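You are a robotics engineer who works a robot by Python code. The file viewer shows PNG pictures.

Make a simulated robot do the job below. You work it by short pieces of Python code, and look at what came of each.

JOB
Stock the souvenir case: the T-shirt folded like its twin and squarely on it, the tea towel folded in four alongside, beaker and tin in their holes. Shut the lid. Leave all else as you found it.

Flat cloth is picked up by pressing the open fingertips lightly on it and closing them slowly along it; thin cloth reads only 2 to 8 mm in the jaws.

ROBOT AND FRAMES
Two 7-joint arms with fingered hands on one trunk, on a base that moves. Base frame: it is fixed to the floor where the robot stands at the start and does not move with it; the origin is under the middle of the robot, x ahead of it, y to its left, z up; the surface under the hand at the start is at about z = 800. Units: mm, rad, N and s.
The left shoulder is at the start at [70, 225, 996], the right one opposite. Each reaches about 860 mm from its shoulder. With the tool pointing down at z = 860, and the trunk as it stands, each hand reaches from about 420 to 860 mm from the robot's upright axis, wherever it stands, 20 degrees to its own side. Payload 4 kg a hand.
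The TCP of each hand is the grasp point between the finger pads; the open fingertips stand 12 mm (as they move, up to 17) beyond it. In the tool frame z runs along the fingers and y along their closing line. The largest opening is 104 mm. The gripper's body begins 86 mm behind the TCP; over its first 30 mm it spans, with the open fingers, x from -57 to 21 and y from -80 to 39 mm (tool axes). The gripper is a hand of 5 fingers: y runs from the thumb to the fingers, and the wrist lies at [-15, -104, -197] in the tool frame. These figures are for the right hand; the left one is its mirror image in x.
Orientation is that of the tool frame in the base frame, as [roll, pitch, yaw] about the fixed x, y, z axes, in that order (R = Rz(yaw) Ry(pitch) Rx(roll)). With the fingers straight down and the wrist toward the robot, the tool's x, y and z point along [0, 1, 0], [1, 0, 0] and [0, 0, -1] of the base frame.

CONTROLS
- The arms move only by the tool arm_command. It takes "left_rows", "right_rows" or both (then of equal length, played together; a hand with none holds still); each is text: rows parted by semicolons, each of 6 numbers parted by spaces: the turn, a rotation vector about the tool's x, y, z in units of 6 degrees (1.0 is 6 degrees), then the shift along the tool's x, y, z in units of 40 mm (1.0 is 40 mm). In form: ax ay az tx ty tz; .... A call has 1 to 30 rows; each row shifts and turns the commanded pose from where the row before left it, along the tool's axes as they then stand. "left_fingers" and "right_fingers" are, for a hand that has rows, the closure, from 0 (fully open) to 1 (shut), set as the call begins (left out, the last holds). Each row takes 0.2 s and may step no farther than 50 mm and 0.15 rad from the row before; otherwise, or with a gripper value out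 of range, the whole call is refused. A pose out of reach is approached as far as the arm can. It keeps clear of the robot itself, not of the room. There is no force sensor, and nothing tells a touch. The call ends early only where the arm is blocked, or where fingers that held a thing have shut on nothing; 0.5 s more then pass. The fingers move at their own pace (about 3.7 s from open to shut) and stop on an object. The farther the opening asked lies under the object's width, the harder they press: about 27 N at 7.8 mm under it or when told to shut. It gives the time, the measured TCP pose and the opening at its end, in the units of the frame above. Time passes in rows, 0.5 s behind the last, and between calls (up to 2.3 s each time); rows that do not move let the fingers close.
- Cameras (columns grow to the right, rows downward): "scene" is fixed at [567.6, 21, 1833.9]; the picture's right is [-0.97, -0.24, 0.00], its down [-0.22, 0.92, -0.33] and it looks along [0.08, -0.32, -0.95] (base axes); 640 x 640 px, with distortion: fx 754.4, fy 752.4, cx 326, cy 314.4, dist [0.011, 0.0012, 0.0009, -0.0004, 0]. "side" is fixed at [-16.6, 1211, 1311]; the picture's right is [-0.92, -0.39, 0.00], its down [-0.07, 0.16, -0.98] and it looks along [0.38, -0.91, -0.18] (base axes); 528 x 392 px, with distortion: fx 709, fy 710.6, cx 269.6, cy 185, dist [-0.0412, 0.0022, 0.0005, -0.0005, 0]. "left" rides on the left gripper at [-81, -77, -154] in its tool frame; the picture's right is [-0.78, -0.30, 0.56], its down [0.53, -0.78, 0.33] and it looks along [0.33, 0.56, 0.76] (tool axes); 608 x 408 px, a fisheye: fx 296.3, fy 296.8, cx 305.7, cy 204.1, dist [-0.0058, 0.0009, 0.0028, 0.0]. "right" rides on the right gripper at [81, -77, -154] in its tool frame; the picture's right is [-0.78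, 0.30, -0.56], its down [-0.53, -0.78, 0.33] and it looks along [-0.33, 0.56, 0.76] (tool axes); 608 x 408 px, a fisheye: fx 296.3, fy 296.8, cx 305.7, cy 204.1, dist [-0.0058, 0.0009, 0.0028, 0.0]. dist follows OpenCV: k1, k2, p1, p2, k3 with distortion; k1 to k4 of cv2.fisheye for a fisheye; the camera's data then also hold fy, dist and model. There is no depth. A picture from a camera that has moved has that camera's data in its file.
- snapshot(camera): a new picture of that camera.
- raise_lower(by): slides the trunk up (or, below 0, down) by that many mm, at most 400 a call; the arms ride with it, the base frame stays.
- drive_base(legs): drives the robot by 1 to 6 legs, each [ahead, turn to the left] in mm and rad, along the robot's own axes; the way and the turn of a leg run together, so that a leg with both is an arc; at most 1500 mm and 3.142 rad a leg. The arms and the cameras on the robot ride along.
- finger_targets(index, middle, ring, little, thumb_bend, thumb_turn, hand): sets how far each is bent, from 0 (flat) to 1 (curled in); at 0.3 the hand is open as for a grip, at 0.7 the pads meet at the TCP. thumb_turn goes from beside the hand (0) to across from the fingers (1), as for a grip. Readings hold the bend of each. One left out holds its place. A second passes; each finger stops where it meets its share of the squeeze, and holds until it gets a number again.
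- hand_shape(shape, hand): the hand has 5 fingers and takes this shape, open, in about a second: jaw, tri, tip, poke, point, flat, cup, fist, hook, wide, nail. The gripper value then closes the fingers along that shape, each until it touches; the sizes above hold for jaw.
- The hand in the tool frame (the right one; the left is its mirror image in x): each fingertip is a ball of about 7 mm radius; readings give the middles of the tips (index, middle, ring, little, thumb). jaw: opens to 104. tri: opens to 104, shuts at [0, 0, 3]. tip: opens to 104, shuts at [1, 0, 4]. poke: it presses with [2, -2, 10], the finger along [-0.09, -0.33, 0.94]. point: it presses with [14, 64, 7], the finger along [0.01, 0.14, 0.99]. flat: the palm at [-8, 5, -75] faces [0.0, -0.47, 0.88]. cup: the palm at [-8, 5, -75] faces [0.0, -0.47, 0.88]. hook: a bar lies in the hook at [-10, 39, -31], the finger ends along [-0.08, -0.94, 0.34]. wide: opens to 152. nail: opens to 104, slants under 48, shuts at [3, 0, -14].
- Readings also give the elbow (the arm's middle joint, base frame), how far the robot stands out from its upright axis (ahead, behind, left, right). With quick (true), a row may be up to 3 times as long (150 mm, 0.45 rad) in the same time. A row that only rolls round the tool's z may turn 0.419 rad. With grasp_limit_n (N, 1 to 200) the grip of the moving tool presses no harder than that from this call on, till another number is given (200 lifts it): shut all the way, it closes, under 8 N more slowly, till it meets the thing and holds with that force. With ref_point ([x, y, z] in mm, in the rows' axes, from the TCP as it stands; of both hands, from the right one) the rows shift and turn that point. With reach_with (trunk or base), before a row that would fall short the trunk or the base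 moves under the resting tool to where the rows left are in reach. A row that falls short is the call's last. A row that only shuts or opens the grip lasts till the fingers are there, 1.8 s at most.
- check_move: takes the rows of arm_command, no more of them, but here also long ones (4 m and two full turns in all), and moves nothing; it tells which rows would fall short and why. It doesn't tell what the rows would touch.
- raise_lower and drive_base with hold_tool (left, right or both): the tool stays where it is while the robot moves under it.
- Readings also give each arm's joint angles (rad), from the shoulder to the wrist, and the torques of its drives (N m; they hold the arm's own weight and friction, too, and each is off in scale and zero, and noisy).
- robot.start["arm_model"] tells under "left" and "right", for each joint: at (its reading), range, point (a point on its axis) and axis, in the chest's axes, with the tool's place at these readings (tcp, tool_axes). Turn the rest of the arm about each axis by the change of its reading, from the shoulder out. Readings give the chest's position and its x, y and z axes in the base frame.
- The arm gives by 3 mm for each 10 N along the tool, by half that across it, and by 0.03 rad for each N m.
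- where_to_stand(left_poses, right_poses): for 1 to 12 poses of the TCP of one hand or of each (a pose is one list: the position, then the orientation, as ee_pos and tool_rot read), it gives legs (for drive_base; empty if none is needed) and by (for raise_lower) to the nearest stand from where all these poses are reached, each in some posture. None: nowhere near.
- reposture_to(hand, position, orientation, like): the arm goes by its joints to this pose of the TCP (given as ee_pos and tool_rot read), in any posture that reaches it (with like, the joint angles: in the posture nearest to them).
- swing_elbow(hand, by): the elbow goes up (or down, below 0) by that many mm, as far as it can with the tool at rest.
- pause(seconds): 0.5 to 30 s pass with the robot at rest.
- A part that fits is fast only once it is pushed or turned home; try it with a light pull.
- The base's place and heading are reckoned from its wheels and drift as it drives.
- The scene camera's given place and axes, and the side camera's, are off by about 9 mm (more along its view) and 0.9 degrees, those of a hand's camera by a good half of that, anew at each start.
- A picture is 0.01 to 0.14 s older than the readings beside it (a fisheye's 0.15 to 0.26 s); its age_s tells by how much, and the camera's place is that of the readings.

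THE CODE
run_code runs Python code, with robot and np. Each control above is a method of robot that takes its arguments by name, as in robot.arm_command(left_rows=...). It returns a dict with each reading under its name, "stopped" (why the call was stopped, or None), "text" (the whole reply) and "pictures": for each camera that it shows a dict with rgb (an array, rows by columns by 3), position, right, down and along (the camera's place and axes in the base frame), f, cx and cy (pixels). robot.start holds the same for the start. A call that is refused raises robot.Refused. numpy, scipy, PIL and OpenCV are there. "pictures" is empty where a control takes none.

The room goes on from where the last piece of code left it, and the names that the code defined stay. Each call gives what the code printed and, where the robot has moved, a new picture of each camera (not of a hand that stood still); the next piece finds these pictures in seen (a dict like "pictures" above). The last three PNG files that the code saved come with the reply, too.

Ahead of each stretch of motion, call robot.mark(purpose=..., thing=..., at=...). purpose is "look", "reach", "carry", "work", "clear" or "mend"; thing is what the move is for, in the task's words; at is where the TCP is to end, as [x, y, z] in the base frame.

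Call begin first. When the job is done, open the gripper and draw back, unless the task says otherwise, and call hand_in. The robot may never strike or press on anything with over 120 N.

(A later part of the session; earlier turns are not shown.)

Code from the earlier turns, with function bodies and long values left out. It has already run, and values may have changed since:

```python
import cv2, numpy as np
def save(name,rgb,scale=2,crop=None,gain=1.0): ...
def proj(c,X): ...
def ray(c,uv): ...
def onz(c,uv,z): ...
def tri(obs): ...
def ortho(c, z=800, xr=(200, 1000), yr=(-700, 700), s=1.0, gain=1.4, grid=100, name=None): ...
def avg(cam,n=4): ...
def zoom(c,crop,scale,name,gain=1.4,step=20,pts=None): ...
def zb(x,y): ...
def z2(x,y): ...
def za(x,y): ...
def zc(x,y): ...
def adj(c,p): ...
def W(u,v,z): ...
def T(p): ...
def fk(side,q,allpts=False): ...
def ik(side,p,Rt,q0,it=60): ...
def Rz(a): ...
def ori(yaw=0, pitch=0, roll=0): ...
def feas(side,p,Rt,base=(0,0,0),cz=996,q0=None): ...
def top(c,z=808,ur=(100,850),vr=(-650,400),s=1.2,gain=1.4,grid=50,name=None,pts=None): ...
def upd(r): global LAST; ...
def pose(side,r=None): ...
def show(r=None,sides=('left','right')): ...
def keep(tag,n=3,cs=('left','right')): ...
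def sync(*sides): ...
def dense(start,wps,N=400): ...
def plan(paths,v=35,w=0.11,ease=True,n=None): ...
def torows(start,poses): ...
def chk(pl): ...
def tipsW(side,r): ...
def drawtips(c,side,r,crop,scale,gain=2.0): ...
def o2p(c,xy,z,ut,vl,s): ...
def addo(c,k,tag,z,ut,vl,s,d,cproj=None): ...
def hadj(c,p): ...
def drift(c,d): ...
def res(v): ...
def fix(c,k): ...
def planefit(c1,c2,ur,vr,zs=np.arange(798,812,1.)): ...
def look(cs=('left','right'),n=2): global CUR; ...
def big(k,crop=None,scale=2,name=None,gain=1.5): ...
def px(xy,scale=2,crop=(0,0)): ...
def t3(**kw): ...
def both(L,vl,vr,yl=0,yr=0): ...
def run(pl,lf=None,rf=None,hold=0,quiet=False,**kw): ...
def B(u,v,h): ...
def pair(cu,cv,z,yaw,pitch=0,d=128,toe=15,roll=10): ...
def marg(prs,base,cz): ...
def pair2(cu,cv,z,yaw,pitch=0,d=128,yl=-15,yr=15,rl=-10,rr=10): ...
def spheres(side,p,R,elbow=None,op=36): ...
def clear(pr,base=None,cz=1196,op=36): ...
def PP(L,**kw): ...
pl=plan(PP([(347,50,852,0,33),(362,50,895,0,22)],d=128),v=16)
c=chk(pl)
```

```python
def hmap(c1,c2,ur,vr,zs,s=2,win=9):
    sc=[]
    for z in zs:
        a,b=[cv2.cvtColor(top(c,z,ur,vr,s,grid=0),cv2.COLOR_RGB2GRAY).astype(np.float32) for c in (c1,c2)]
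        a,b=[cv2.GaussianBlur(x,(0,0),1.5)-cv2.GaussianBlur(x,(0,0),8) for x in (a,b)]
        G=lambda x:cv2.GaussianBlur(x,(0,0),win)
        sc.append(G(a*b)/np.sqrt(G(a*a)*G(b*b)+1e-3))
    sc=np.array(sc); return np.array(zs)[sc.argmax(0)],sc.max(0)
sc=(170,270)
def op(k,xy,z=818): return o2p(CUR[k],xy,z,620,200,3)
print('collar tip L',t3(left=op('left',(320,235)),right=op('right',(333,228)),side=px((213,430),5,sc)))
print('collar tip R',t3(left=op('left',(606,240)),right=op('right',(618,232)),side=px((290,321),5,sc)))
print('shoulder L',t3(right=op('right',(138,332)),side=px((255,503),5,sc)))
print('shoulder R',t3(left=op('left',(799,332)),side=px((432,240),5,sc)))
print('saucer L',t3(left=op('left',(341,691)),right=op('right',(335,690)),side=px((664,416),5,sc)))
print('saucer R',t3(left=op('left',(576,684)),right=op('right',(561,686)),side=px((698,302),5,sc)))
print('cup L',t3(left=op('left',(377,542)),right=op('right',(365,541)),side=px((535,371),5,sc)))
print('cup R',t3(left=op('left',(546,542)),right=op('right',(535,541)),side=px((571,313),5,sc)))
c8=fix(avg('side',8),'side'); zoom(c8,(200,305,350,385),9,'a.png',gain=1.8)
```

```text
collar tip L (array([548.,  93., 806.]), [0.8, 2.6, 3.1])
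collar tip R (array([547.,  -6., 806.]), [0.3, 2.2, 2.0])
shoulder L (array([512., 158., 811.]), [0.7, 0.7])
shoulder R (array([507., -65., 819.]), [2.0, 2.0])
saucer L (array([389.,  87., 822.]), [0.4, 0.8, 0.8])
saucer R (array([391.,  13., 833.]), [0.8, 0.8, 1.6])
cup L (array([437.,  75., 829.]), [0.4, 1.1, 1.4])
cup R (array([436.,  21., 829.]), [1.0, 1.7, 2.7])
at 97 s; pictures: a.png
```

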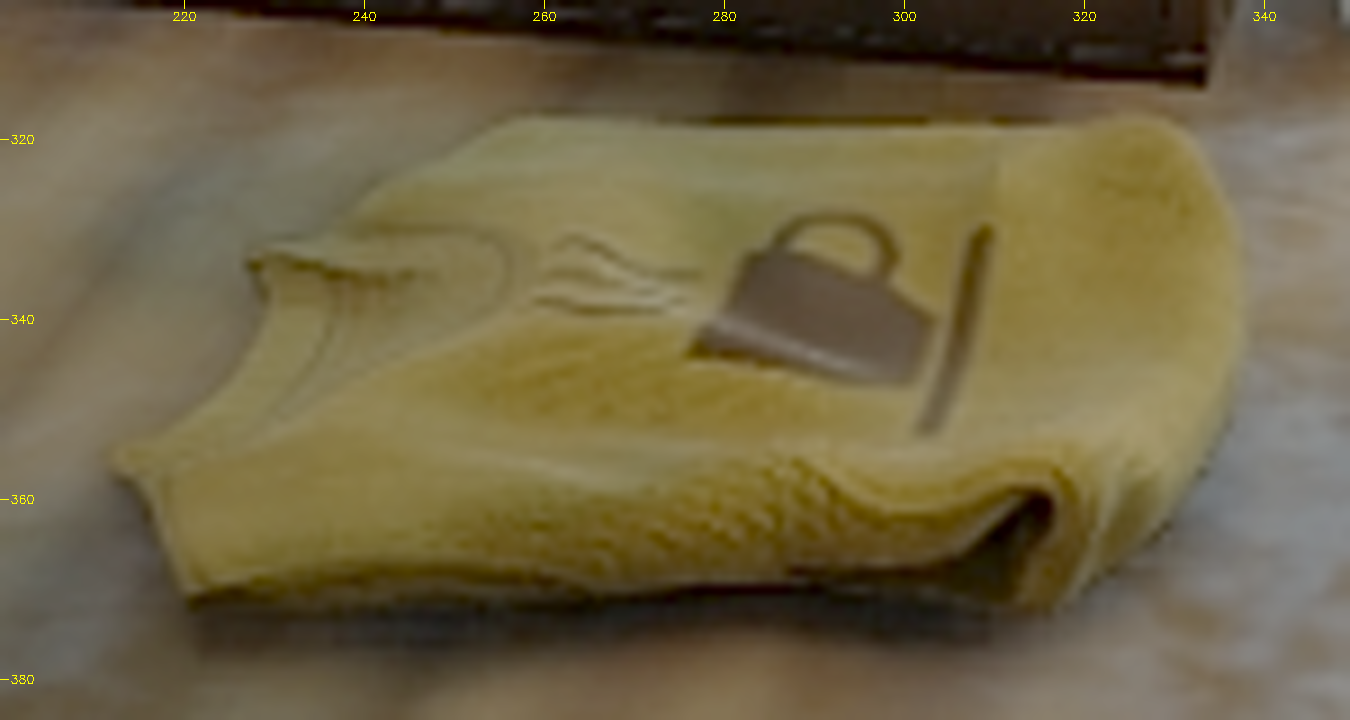

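```python
K3=dict(yl=-26,yr=26,rl=-12,rr=12,d=106)
A_=[pair2(533,45,815,0,0,**K3),pair2(340,45,1000,0,0,**K3),pair2(240,45,940,0,5,**K3),pair2(165,45,825,0,15,**K3)]
for bu in (-118,-180,-220,-260):
  for cz in (1196,1280,1360):
    print(bu,cz,marg(A_,B(bu,11,0),cz).round(2))
print(clear(A_[0],op=28))
```

```text
-118 1196 [ 0.91  0.76  0.3   0.35 -0.44  0.02 -0.14  0.05]
-118 1280 [0.81 0.66 0.34 0.4  0.08 0.14 0.25 0.31]
-118 1360 [0.55 0.42 0.45 0.5  0.27 0.33 0.53 0.58]
-180 1196 [0.71 0.56 0.53 0.58 0.14 0.2  0.09 0.16]
-180 1280 [ 0.3  -0.26  0.57  0.62  0.26  0.31  0.34  0.39]
-180 1360 [ -0.95  -1.23 -17.1  -17.04 -16.74 -16.57 -18.28 -18.16]
-220 1196 [-0.07 -0.35  0.69  0.74  0.28  0.33  0.18  0.24]
-220 1280 [ -0.81  -1.05 -16.08 -16.28 -16.85 -16.08 -17.34 -17.18]
-220 1360 [ -1.77  -2.03 -17.29 -17.02 -16.88 -16.72 -18.39 -18.09]
-260 1196 [ -0.87  -0.67 -16.14   0.91 -14.58   0.47 -16.71   0.34]
-260 1280 [ -1.57  -1.82 -16.06 -16.25 -18.57 -17.19 -18.59 -17.28]
-260 1360 [ -2.45  -2.75 -17.29 -16.94 -17.05 -18.07 -18.29 -17.99]
(35, 0, 0)
at 97 s; pictures: none, as the robot has not moved
```

```python
robot.mark(purpose='mend',thing='T-shirt, shoulders too wide',at=list(W(535,98,815)))
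upd(robot.raise_lower(by=140,hold_tool='both')); sync(); show()
KW=dict(K3)
L=[(533,44,840,0,2),(534,44,811.5,0,2)]; L2=[(517,44,812,0,2),(480,44,890,0,0),(400,44,965,0,0),(330,44,985,0,0),(240,44,935,0,5),(175,44,830,0,15)]
print(chk(plan(PP(L+L2),v=30)))
```

```text
t 100.2 stopped None base [-120.1, -12.5, 0.185] chest [-118.2, -11.3, 1335.7]
left uvz [480.4 118.3 929. ] yaw/pitch/roll [-22.1  -0.2  -9.9] w 52.0 q [1.23, 0.641, -1.73, 1.478, 0.979, -0.579, 0.806]
    tips [[-5.6, 33.1, 4.5], [11.6, 33.7, 4.0], [28.3, 33.5, -0.2], [42.4, 35.2, -12.7], [-0.3, -34.4, 2.8]] tq [17.43, 0.89, 6.12, 0.86, -0.23, 0.6, 0.24]
right uvz [480.2 -16.2 928.8] yaw/pitch/roll [22.1  0.2  9.8] w 51.8 q [1.131, 0.459, -1.583, 1.422, 0.824, -0.723, 0.892]
    tips [[5.6, 32.7, 4.4], [-11.2, 32.5, 4.1], [-27.3, 33.1, 1.3], [-41.4, 34.8, -12.2], [-0.2, -33.6, 3.2]] tq [16.79, 0.23, 7.09, 2.53, -0.28, 0.62, -0.03]
every row is in reach
left fingertips at the last pose, as now bent (base frame): [[185.0, 111.0, 835.0], [190.0, 127.0, 833.0], [195.0, 144.0, 836.0], [198.0, 159.0, 847.0], [124.0, 135.0, 819.0]]
right fingertips at the last pose, as now bent (base frame): [[196.0, 48.0, 836.0], [206.0, 35.0, 835.0], [216.0, 22.0, 836.0], [225.0, 9.0, 848.0], [148.0, 4.0, 821.0]]
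at 100 s; pictures: scene, side
```

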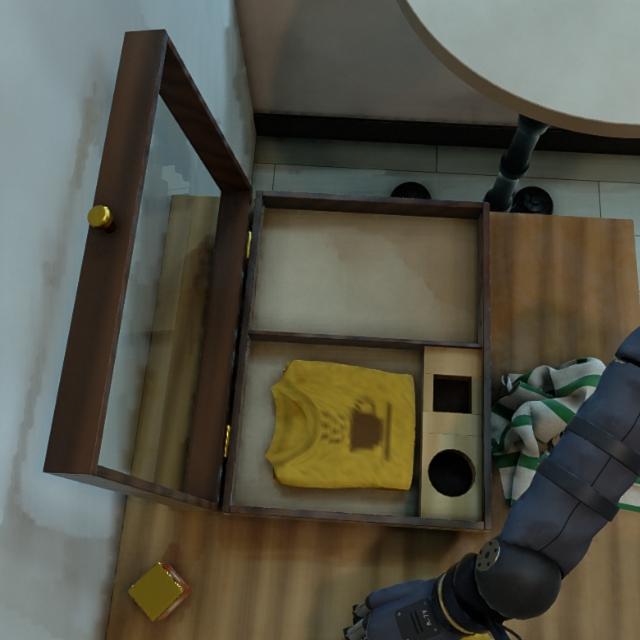

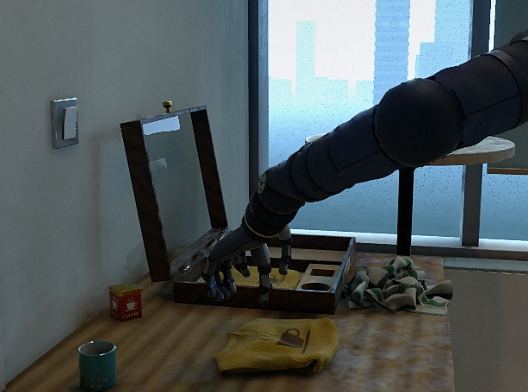

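```python
run(plan(PP([(520,44,850,0,2),(527,44,825,0,2),(527,44,811,0,2)],d=104),v=20),lf=0.58,rf=0.58)
look(n=1); big('left',name='l0.png',crop=(200,60,560,380),scale=3)
run(plan(PP([(511,44,811,0,1)],d=116),n=7,ease=False),lf=1,rf=1,hold=3)
look(); big('left',crop=(200,60,560,380),scale=3); big('right',crop=(50,60,410,380),scale=3)
```

```text
t 102.6 stopped None base [-120.1, -12.5, 0.185] chest [-121.0, -12.0, 1335.2]
left uvz [527.9  95.7 818.3] yaw/pitch/roll [-25.9   1.9 -11.3] w 44.0 q [1.038, 0.323, -1.702, 0.822, 1.593, -0.323, 0.017]
    tips [[-6.4, 28.9, 4.4], [11.4, 28.9, 4.0], [26.8, 29.7, 0.1], [41.6, 31.8, -12.4], [-1.4, -31.6, 3.5]] tq [12.35, 0.05, 1.07, -0.43, -0.17, 0.07, -0.17]
right uvz [525.9  -7.6 816.9] yaw/pitch/roll [25.9  1.5 11.2] w 44.5 q [0.991, 0.173, -1.585, 0.738, 1.319, -0.387, 0.202]
    tips [[5.4, 28.9, 4.0], [-10.8, 29.1, 4.7], [-27.0, 29.4, 1.1], [-43.0, 32.3, -11.9], [0.2, -30.7, 3.3]] tq [13.39, -0.9, 2.77, 1.12, -0.03, 0.09, -0.23]
   err left [ 0.9 -0.3  7.3] [-0.19 -0.04  0.08]
   err right [-1.1  0.4  5.9] [-0.14  0.28 -0.13]
t 105.1 stopped None base [-120.1, -12.5, 0.185] chest [-120.6, -11.6, 1335.5]
left uvz [512.4 102.  816.6] yaw/pitch/roll [-25.7   1.4 -11.5] w 0.0 q [1.052, 0.375, -1.758, 0.922, 1.487, -0.298, 0.175]
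    tips [[-6.2, -0.4, 3.2], [11.2, -0.6, 3.7], [28.2, 0.5, -0.4], [42.7, 1.9, -11.7], [-2.1, -7.0, 1.9]] tq [14.28, 0.27, 1.85, -0.03, -0.23, 0.31, -0.01]
right uvz [511.3 -12.7 816.3] yaw/pitch/roll [25.8  1.1 12.1] w 0.0 q [1.002, 0.232, -1.642, 0.845, 1.262, -0.372, 0.328]
    tips [[5.9, -0.2, 2.9], [-11.7, 1.2, 3.8], [-26.6, -1.0, -0.3], [-42.8, -0.3, -13.4], [0.3, -6.2, 3.3]] tq [13.3, 0.09, 3.15, 0.34, -0.32, 0.06, -0.19]
   err left [1.4 0.  5.6] [-0.09 -0.48  0.27]
   err right [0.3 1.3 5.3] [ 0.54  0.15 -0.22]
at 106 s; pictures: scene, right, left, side, l0.png, left.png, right.png
```

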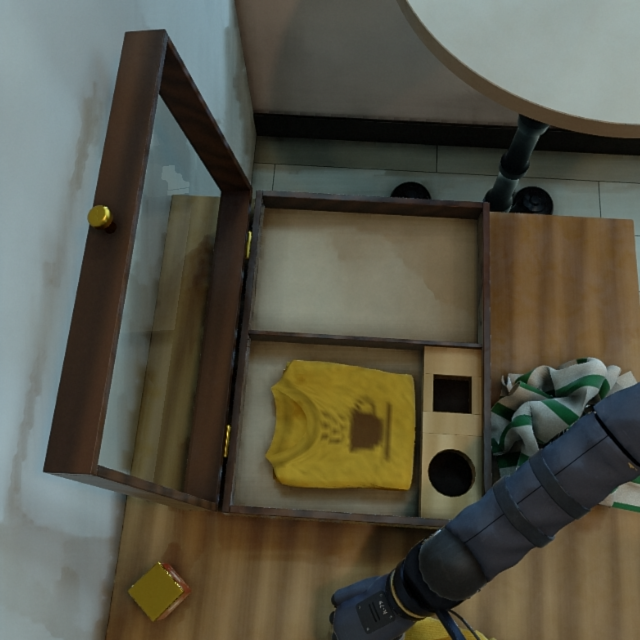

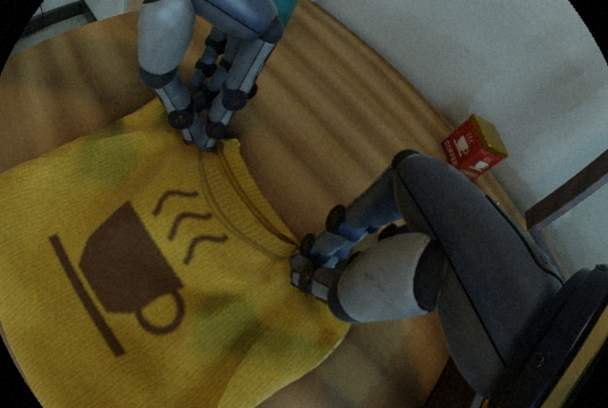

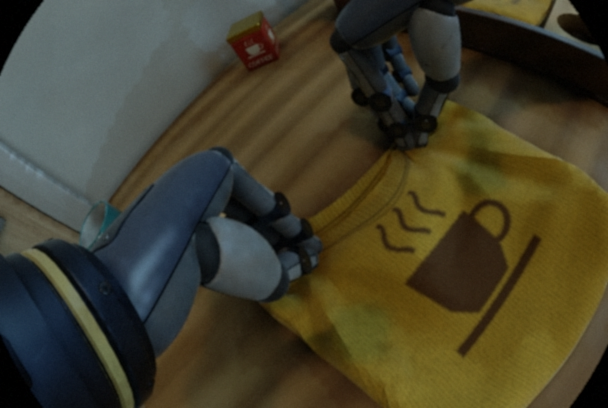

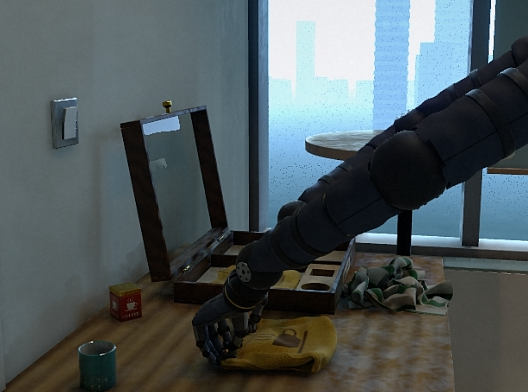

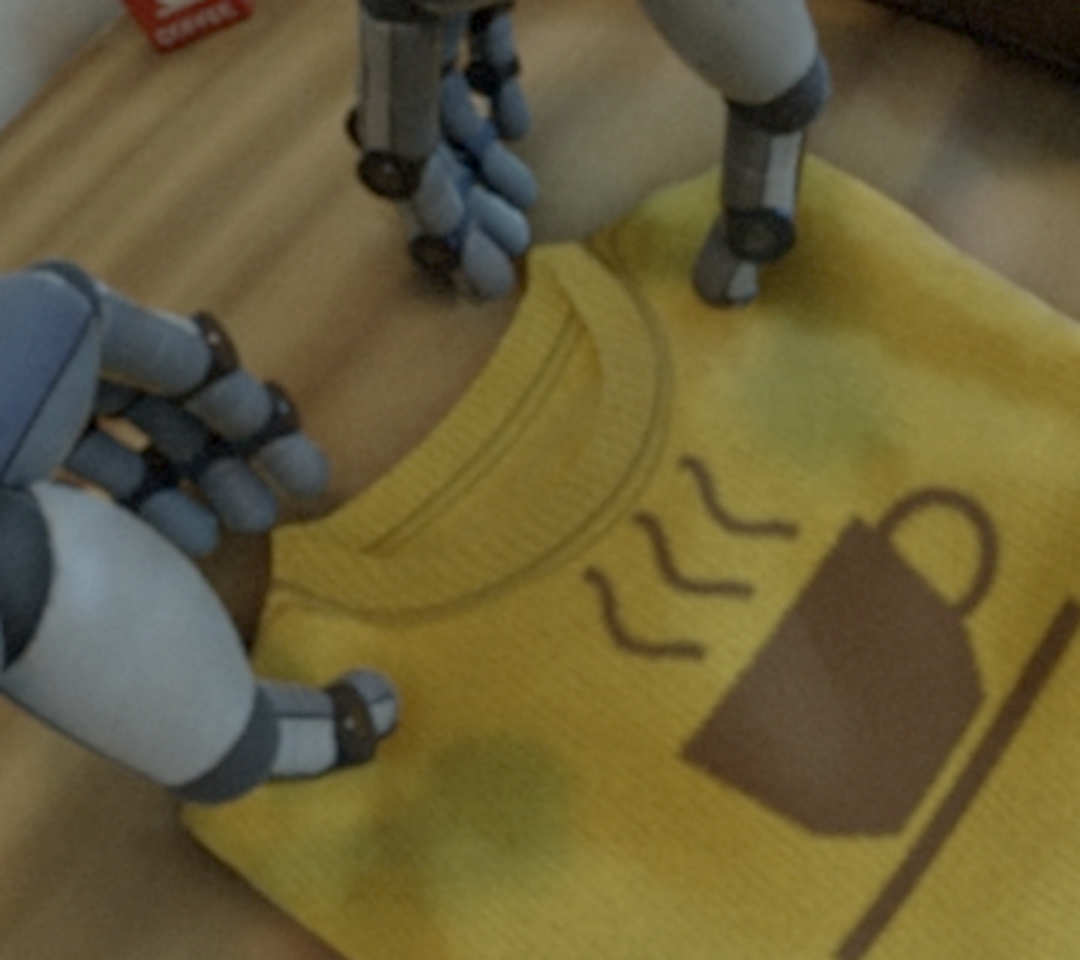

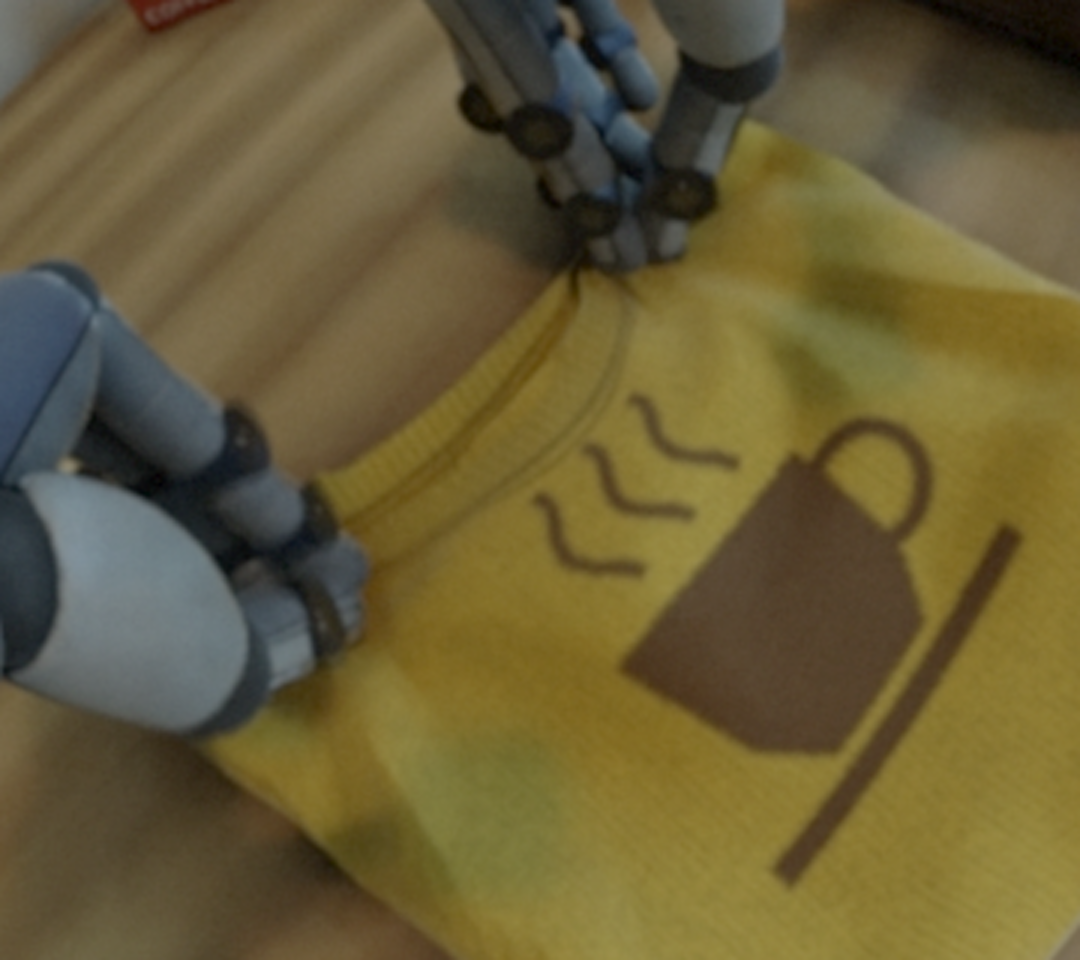

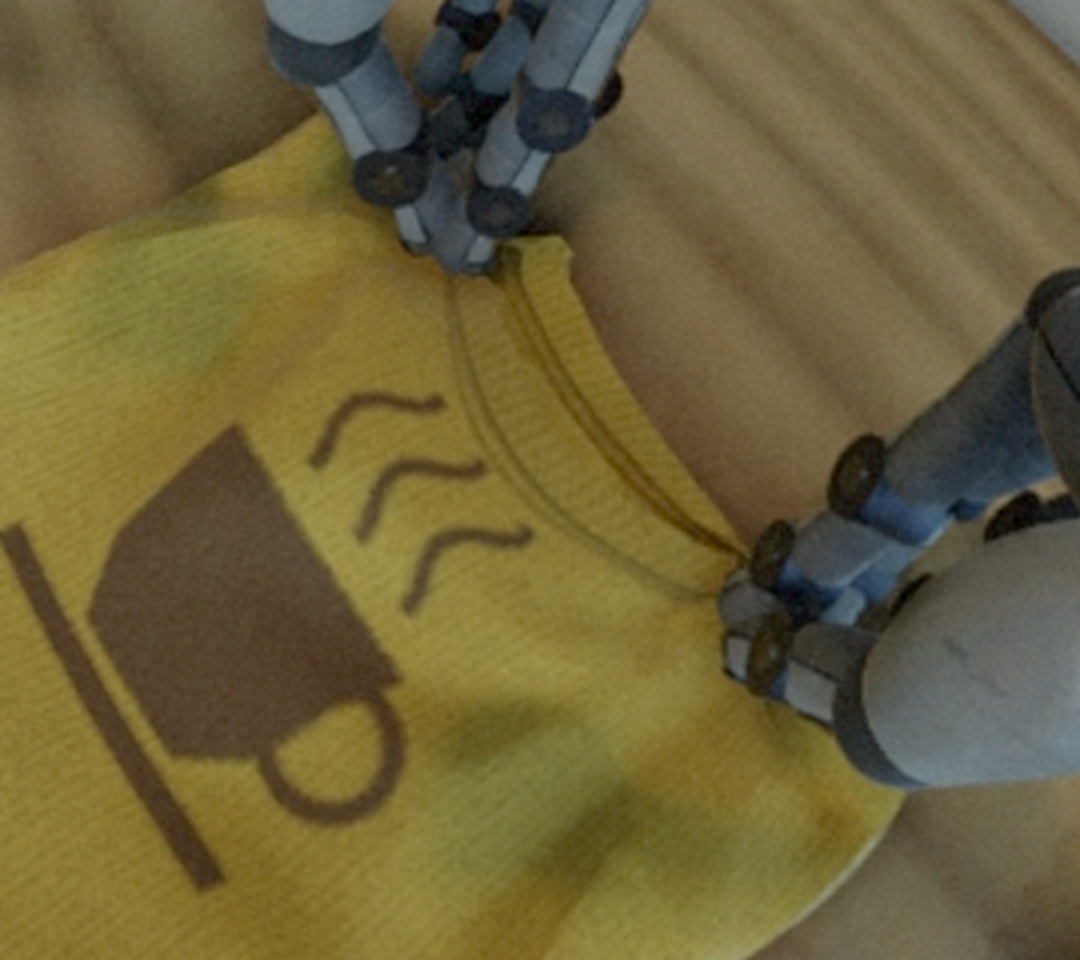

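```python
K3=dict(yl=-24,yr=24,rl=-12,rr=12,d=112); KW=dict(K3)
run(plan(PP([(510,44,838,0,-2)],d=114),v=14),quiet=True)
run(plan(PP([(505,44,842,0,-3),(505,44,838,0,-3)],d=112),n=7,ease=False),lf=0.52,rf=0.52,quiet=True)
look(n=1)
pts=[T(t) for s_ in ('left','right') for t in tipsW(s_,LAST)]
print(np.round(pts))
top(CUR['left'],808,(400,620),(-100,200),3,grid=20,name='a.png',pts=pts)
top(CUR['right'],808,(400,620),(-100,200),3,grid=20,name='b.png',pts=pts)
```

```text
[[532.  80. 835.]
 [539.  95. 830.]
 [545. 110. 831.]
 [555. 126. 838.]
 [475. 112. 837.]
 [532.   6. 835.]
 [538.  -8. 830.]
 [545. -24. 830.]
 [555. -39. 839.]
 [475. -25. 837.]]
at 109 s; pictures: scene, right, left, side, a.png, b.png
```

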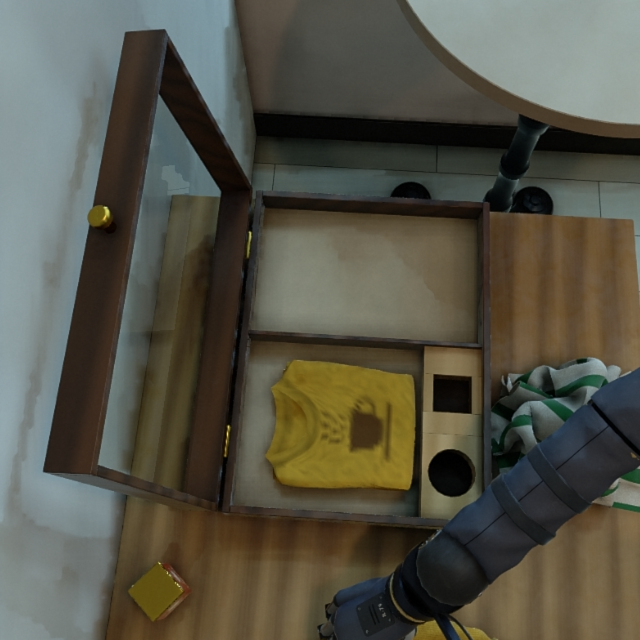

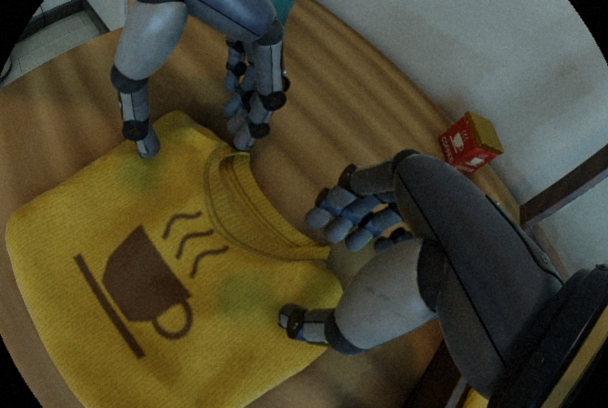

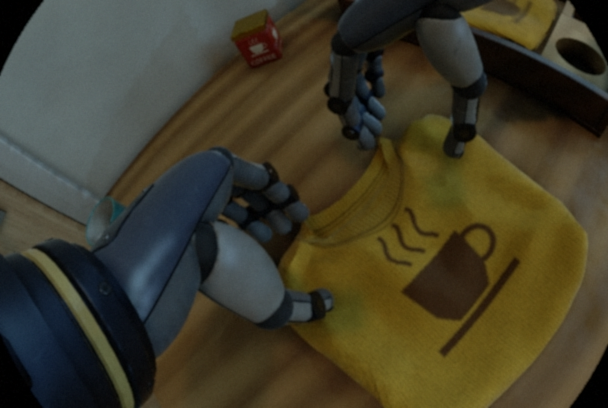

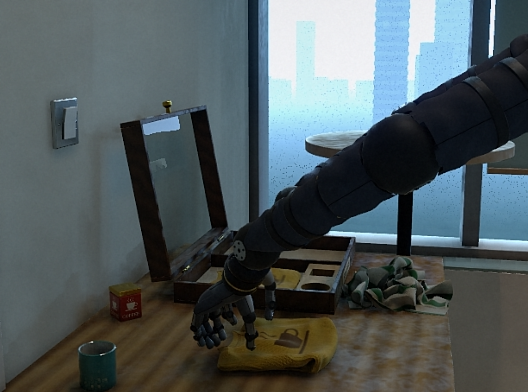

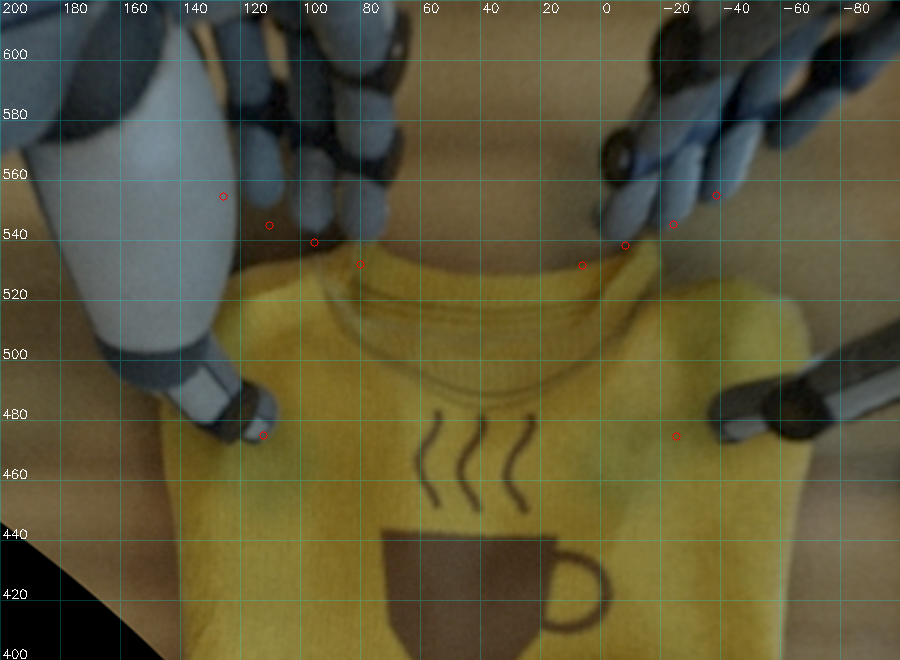

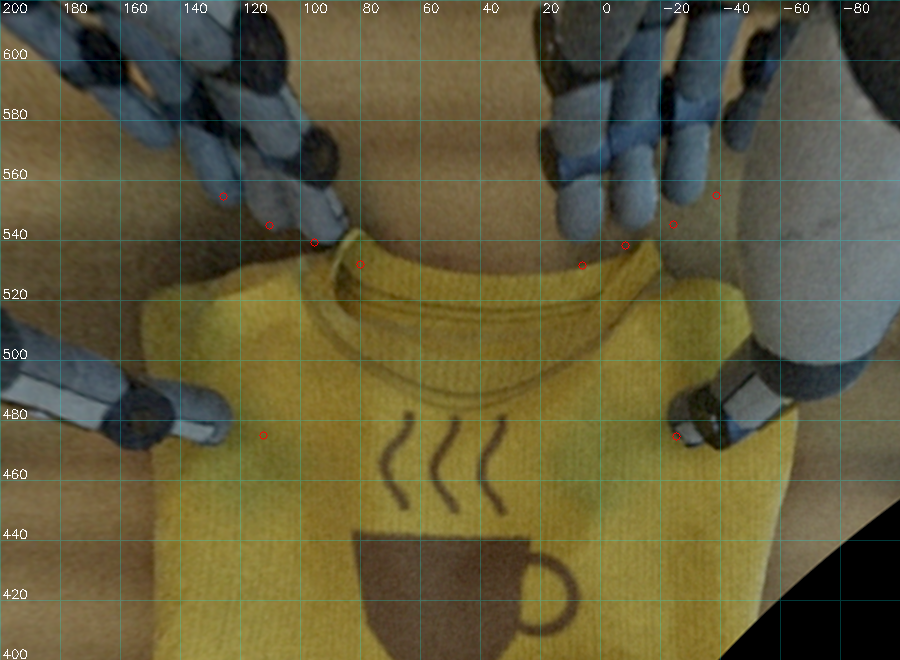

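```python
run(plan(PP([(496,44,826,0,-2),(496,44,812,0,-2)],d=112),v=10))
run(plan(PP([(516,44,811.5,0,0)],d=104),n=8,ease=False),lf=1,rf=1,hold=3)
look(); big('left',crop=(200,60,560,380),scale=3); big('right',crop=(50,60,410,380),scale=3)
```

```text
t 110.3 stopped None base [-120.1, -12.5, 0.185] chest [-119.9, -11.8, 1336.4]
left uvz [496.6  99.1 816.3] yaw/pitch/roll [-24.   -1.7 -13. ] w 49.8 q [1.075, 0.391, -1.803, 0.983, 1.415, -0.33, 0.337]
    tips [[-6.2, 32.0, 3.9], [10.9, 31.5, 4.2], [26.8, 31.7, 0.6], [42.6, 33.9, -11.3], [-0.9, -33.1, 2.2]] tq [15.07, 1.37, 2.43, -0.09, -0.16, 0.22, 0.07]
right uvz [496.3 -11.9 817.1] yaw/pitch/roll [24.1 -2.1 13.1] w 50.5 q [1.0, 0.255, -1.635, 0.911, 1.178, -0.438, 0.459]
    tips [[5.6, 31.5, 3.6], [-11.0, 31.5, 2.6], [-27.7, 31.7, 0.2], [-42.3, 34.2, -12.1], [0.2, -33.4, 2.8]] tq [13.16, 0.01, 3.22, 1.84, -0.16, 0.03, -0.11]
   err left [ 0.6 -0.9  4.3] [-0.22 -0.07  0.02]
   err right [0.3 0.1 5.1] [0.06 0.37 0.07]
t 113.0 stopped None base [-120.1, -12.5, 0.185] chest [-120.8, -11.8, 1336.3]
left uvz [515.8  95.7 816.5] yaw/pitch/roll [-23.9  -0.1 -12.2] w 0.0 q [1.058, 0.344, -1.759, 0.881, 1.494, -0.325, 0.208]
    tips [[-6.4, 1.1, 3.0], [11.0, 0.6, 3.9], [27.2, 0.4, 1.3], [42.9, 1.1, -12.2], [-2.3, -20.3, 2.1]] tq [15.57, 1.44, 2.63, -0.16, -0.2, 0.45, 0.02]
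right uvz [515.1  -6.9 816.7] yaw/pitch/roll [24.  -0.2 12.3] w 0.5 q [0.997, 0.197, -1.614, 0.799, 1.246, -0.407, 0.351]
    tips [[6.3, -2.2, 3.3], [-10.5, -2.7, 2.6], [-27.5, -0.2, 0.4], [-41.8, 1.8, -11.7], [3.1, -20.1, 2.1]] tq [12.96, 0.35, 3.18, 0.59, -0.36, 0.43, -0.22]
   err left [-0.2 -0.3  5. ] [-0.18  0.13  0.09]
   err right [-0.9  1.1  5.2] [ 0.15  0.35 -0.01]
at 113 s; pictures: scene, right, left, side, left.png, right.png
```

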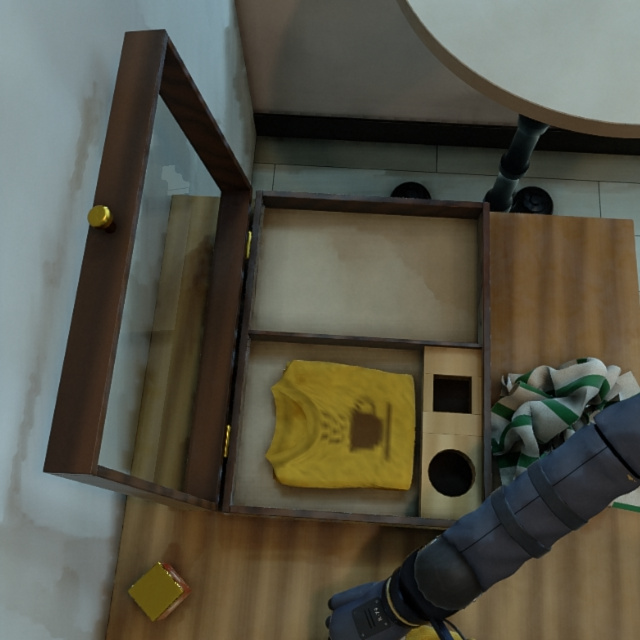

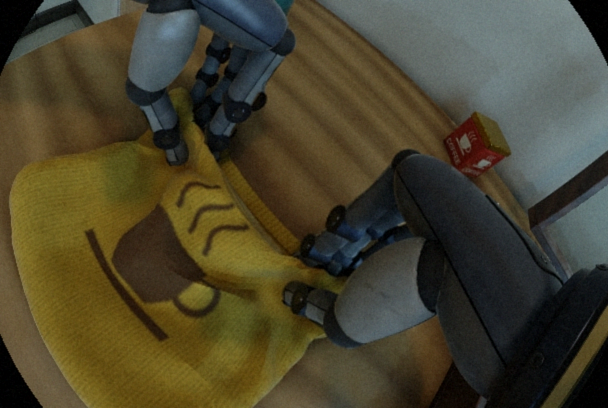

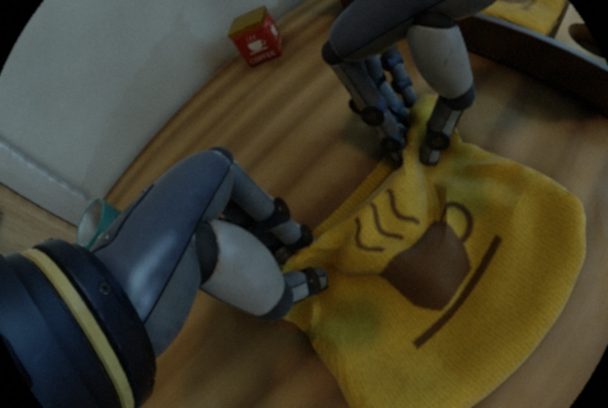

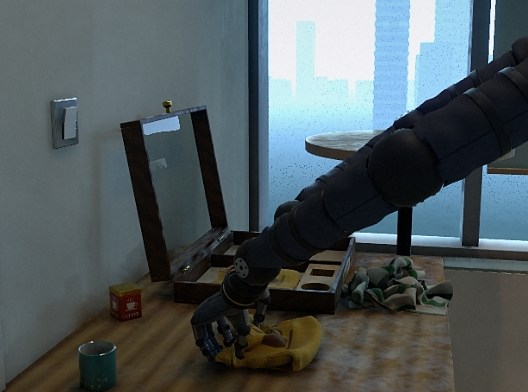

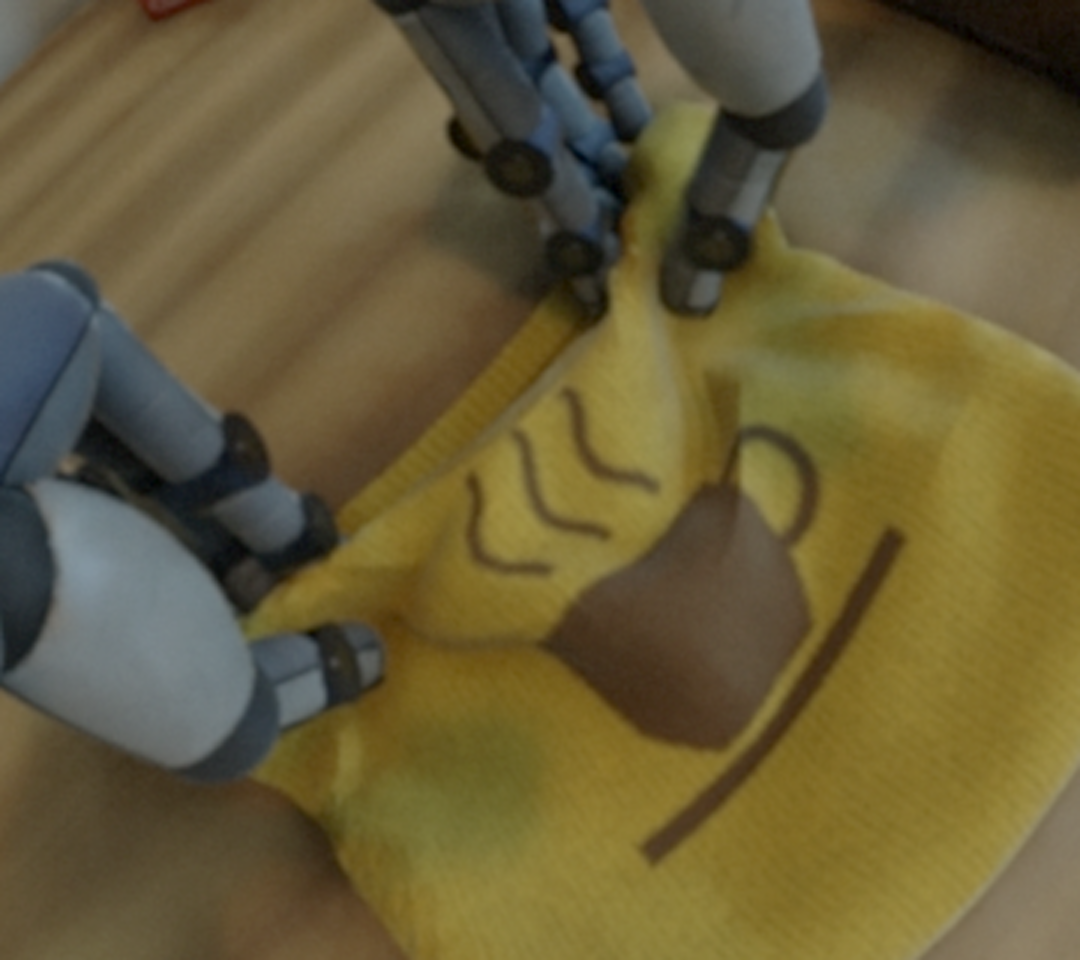

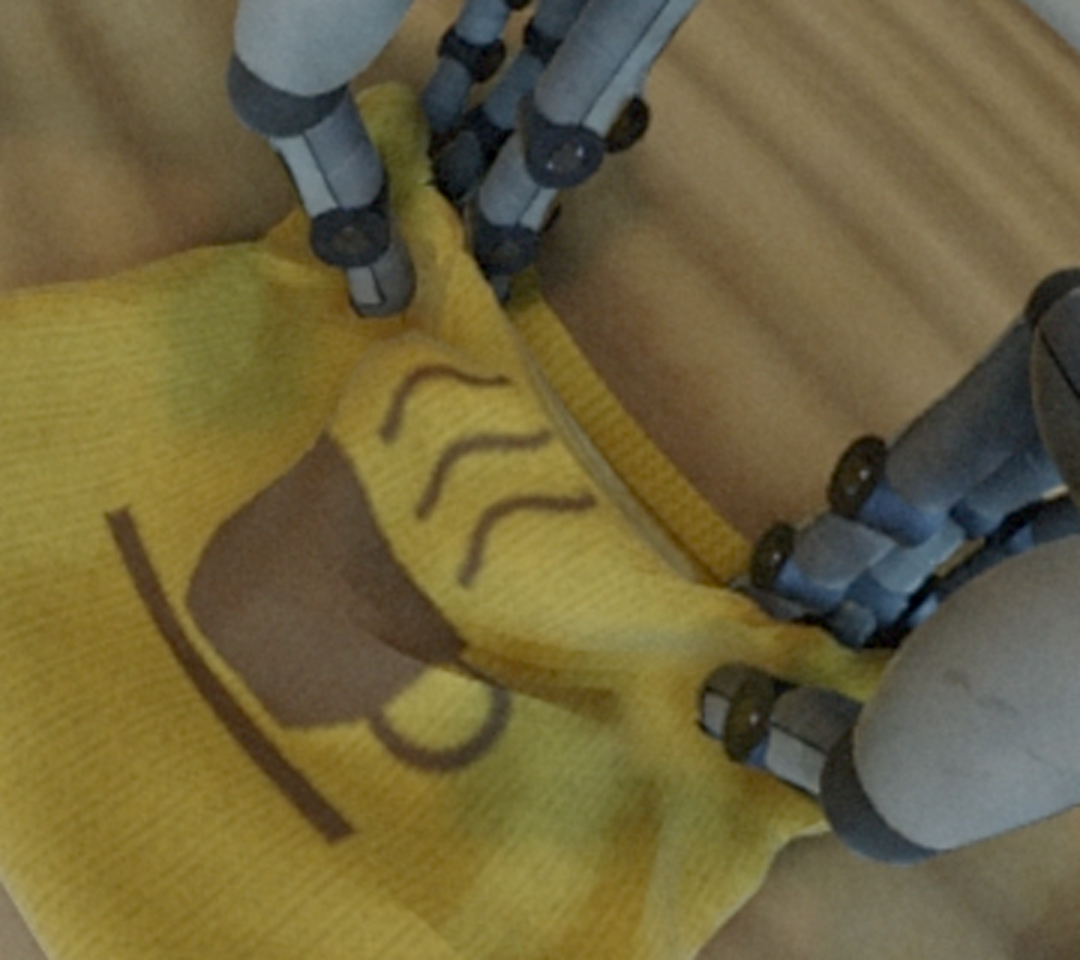

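```python
run(plan(PP([(512,44,835,0,0),(475,44,900,0,0)],d=108),v=15))
look(('left','right','side')); big('left',crop=(200,60,560,380),scale=3); big('right',crop=(50,60,410,380),scale=3); big('side',(170,230,380,392),6,gain=1.9)
```

```text
t 115.4 stopped None base [-120.1, -12.5, 0.185] chest [-118.3, -11.3, 1335.5]
left uvz [475.6  97.8 900.9] yaw/pitch/roll [-23.8   0.1 -12.1] w 0.0 q [1.199, 0.581, -1.772, 1.403, 0.998, -0.487, 0.794]
    tips [[-6.8, 2.6, 4.4], [12.8, -1.3, 3.2], [27.2, 0.4, 1.3], [42.9, 1.1, -12.2], [-1.9, -17.4, 3.1]] tq [18.23, 0.99, 5.87, -0.01, -0.18, 0.6, 0.12]
right uvz [475.6 -10.3 900.8] yaw/pitch/roll [24.  -0.  12.1] w 0.0 q [1.094, 0.436, -1.604, 1.346, 0.88, -0.623, 0.822]
    tips [[6.9, 0.7, 3.6], [-9.1, -0.7, 3.3], [-27.5, -0.2, 0.4], [-41.8, 1.8, -11.7], [2.8, -16.9, 2.2]] tq [17.1, 1.15, 6.71, 2.1, -0.23, 0.45, -0.07]
   err left [ 0.6 -0.2  0.9] [-0.11 -0.07  0.18]
   err right [ 0.6 -0.3  0.8] [0.06 0.07 0.01]
at 116 s; pictures: scene, right, left, side, left.png, right.png, side.png
```

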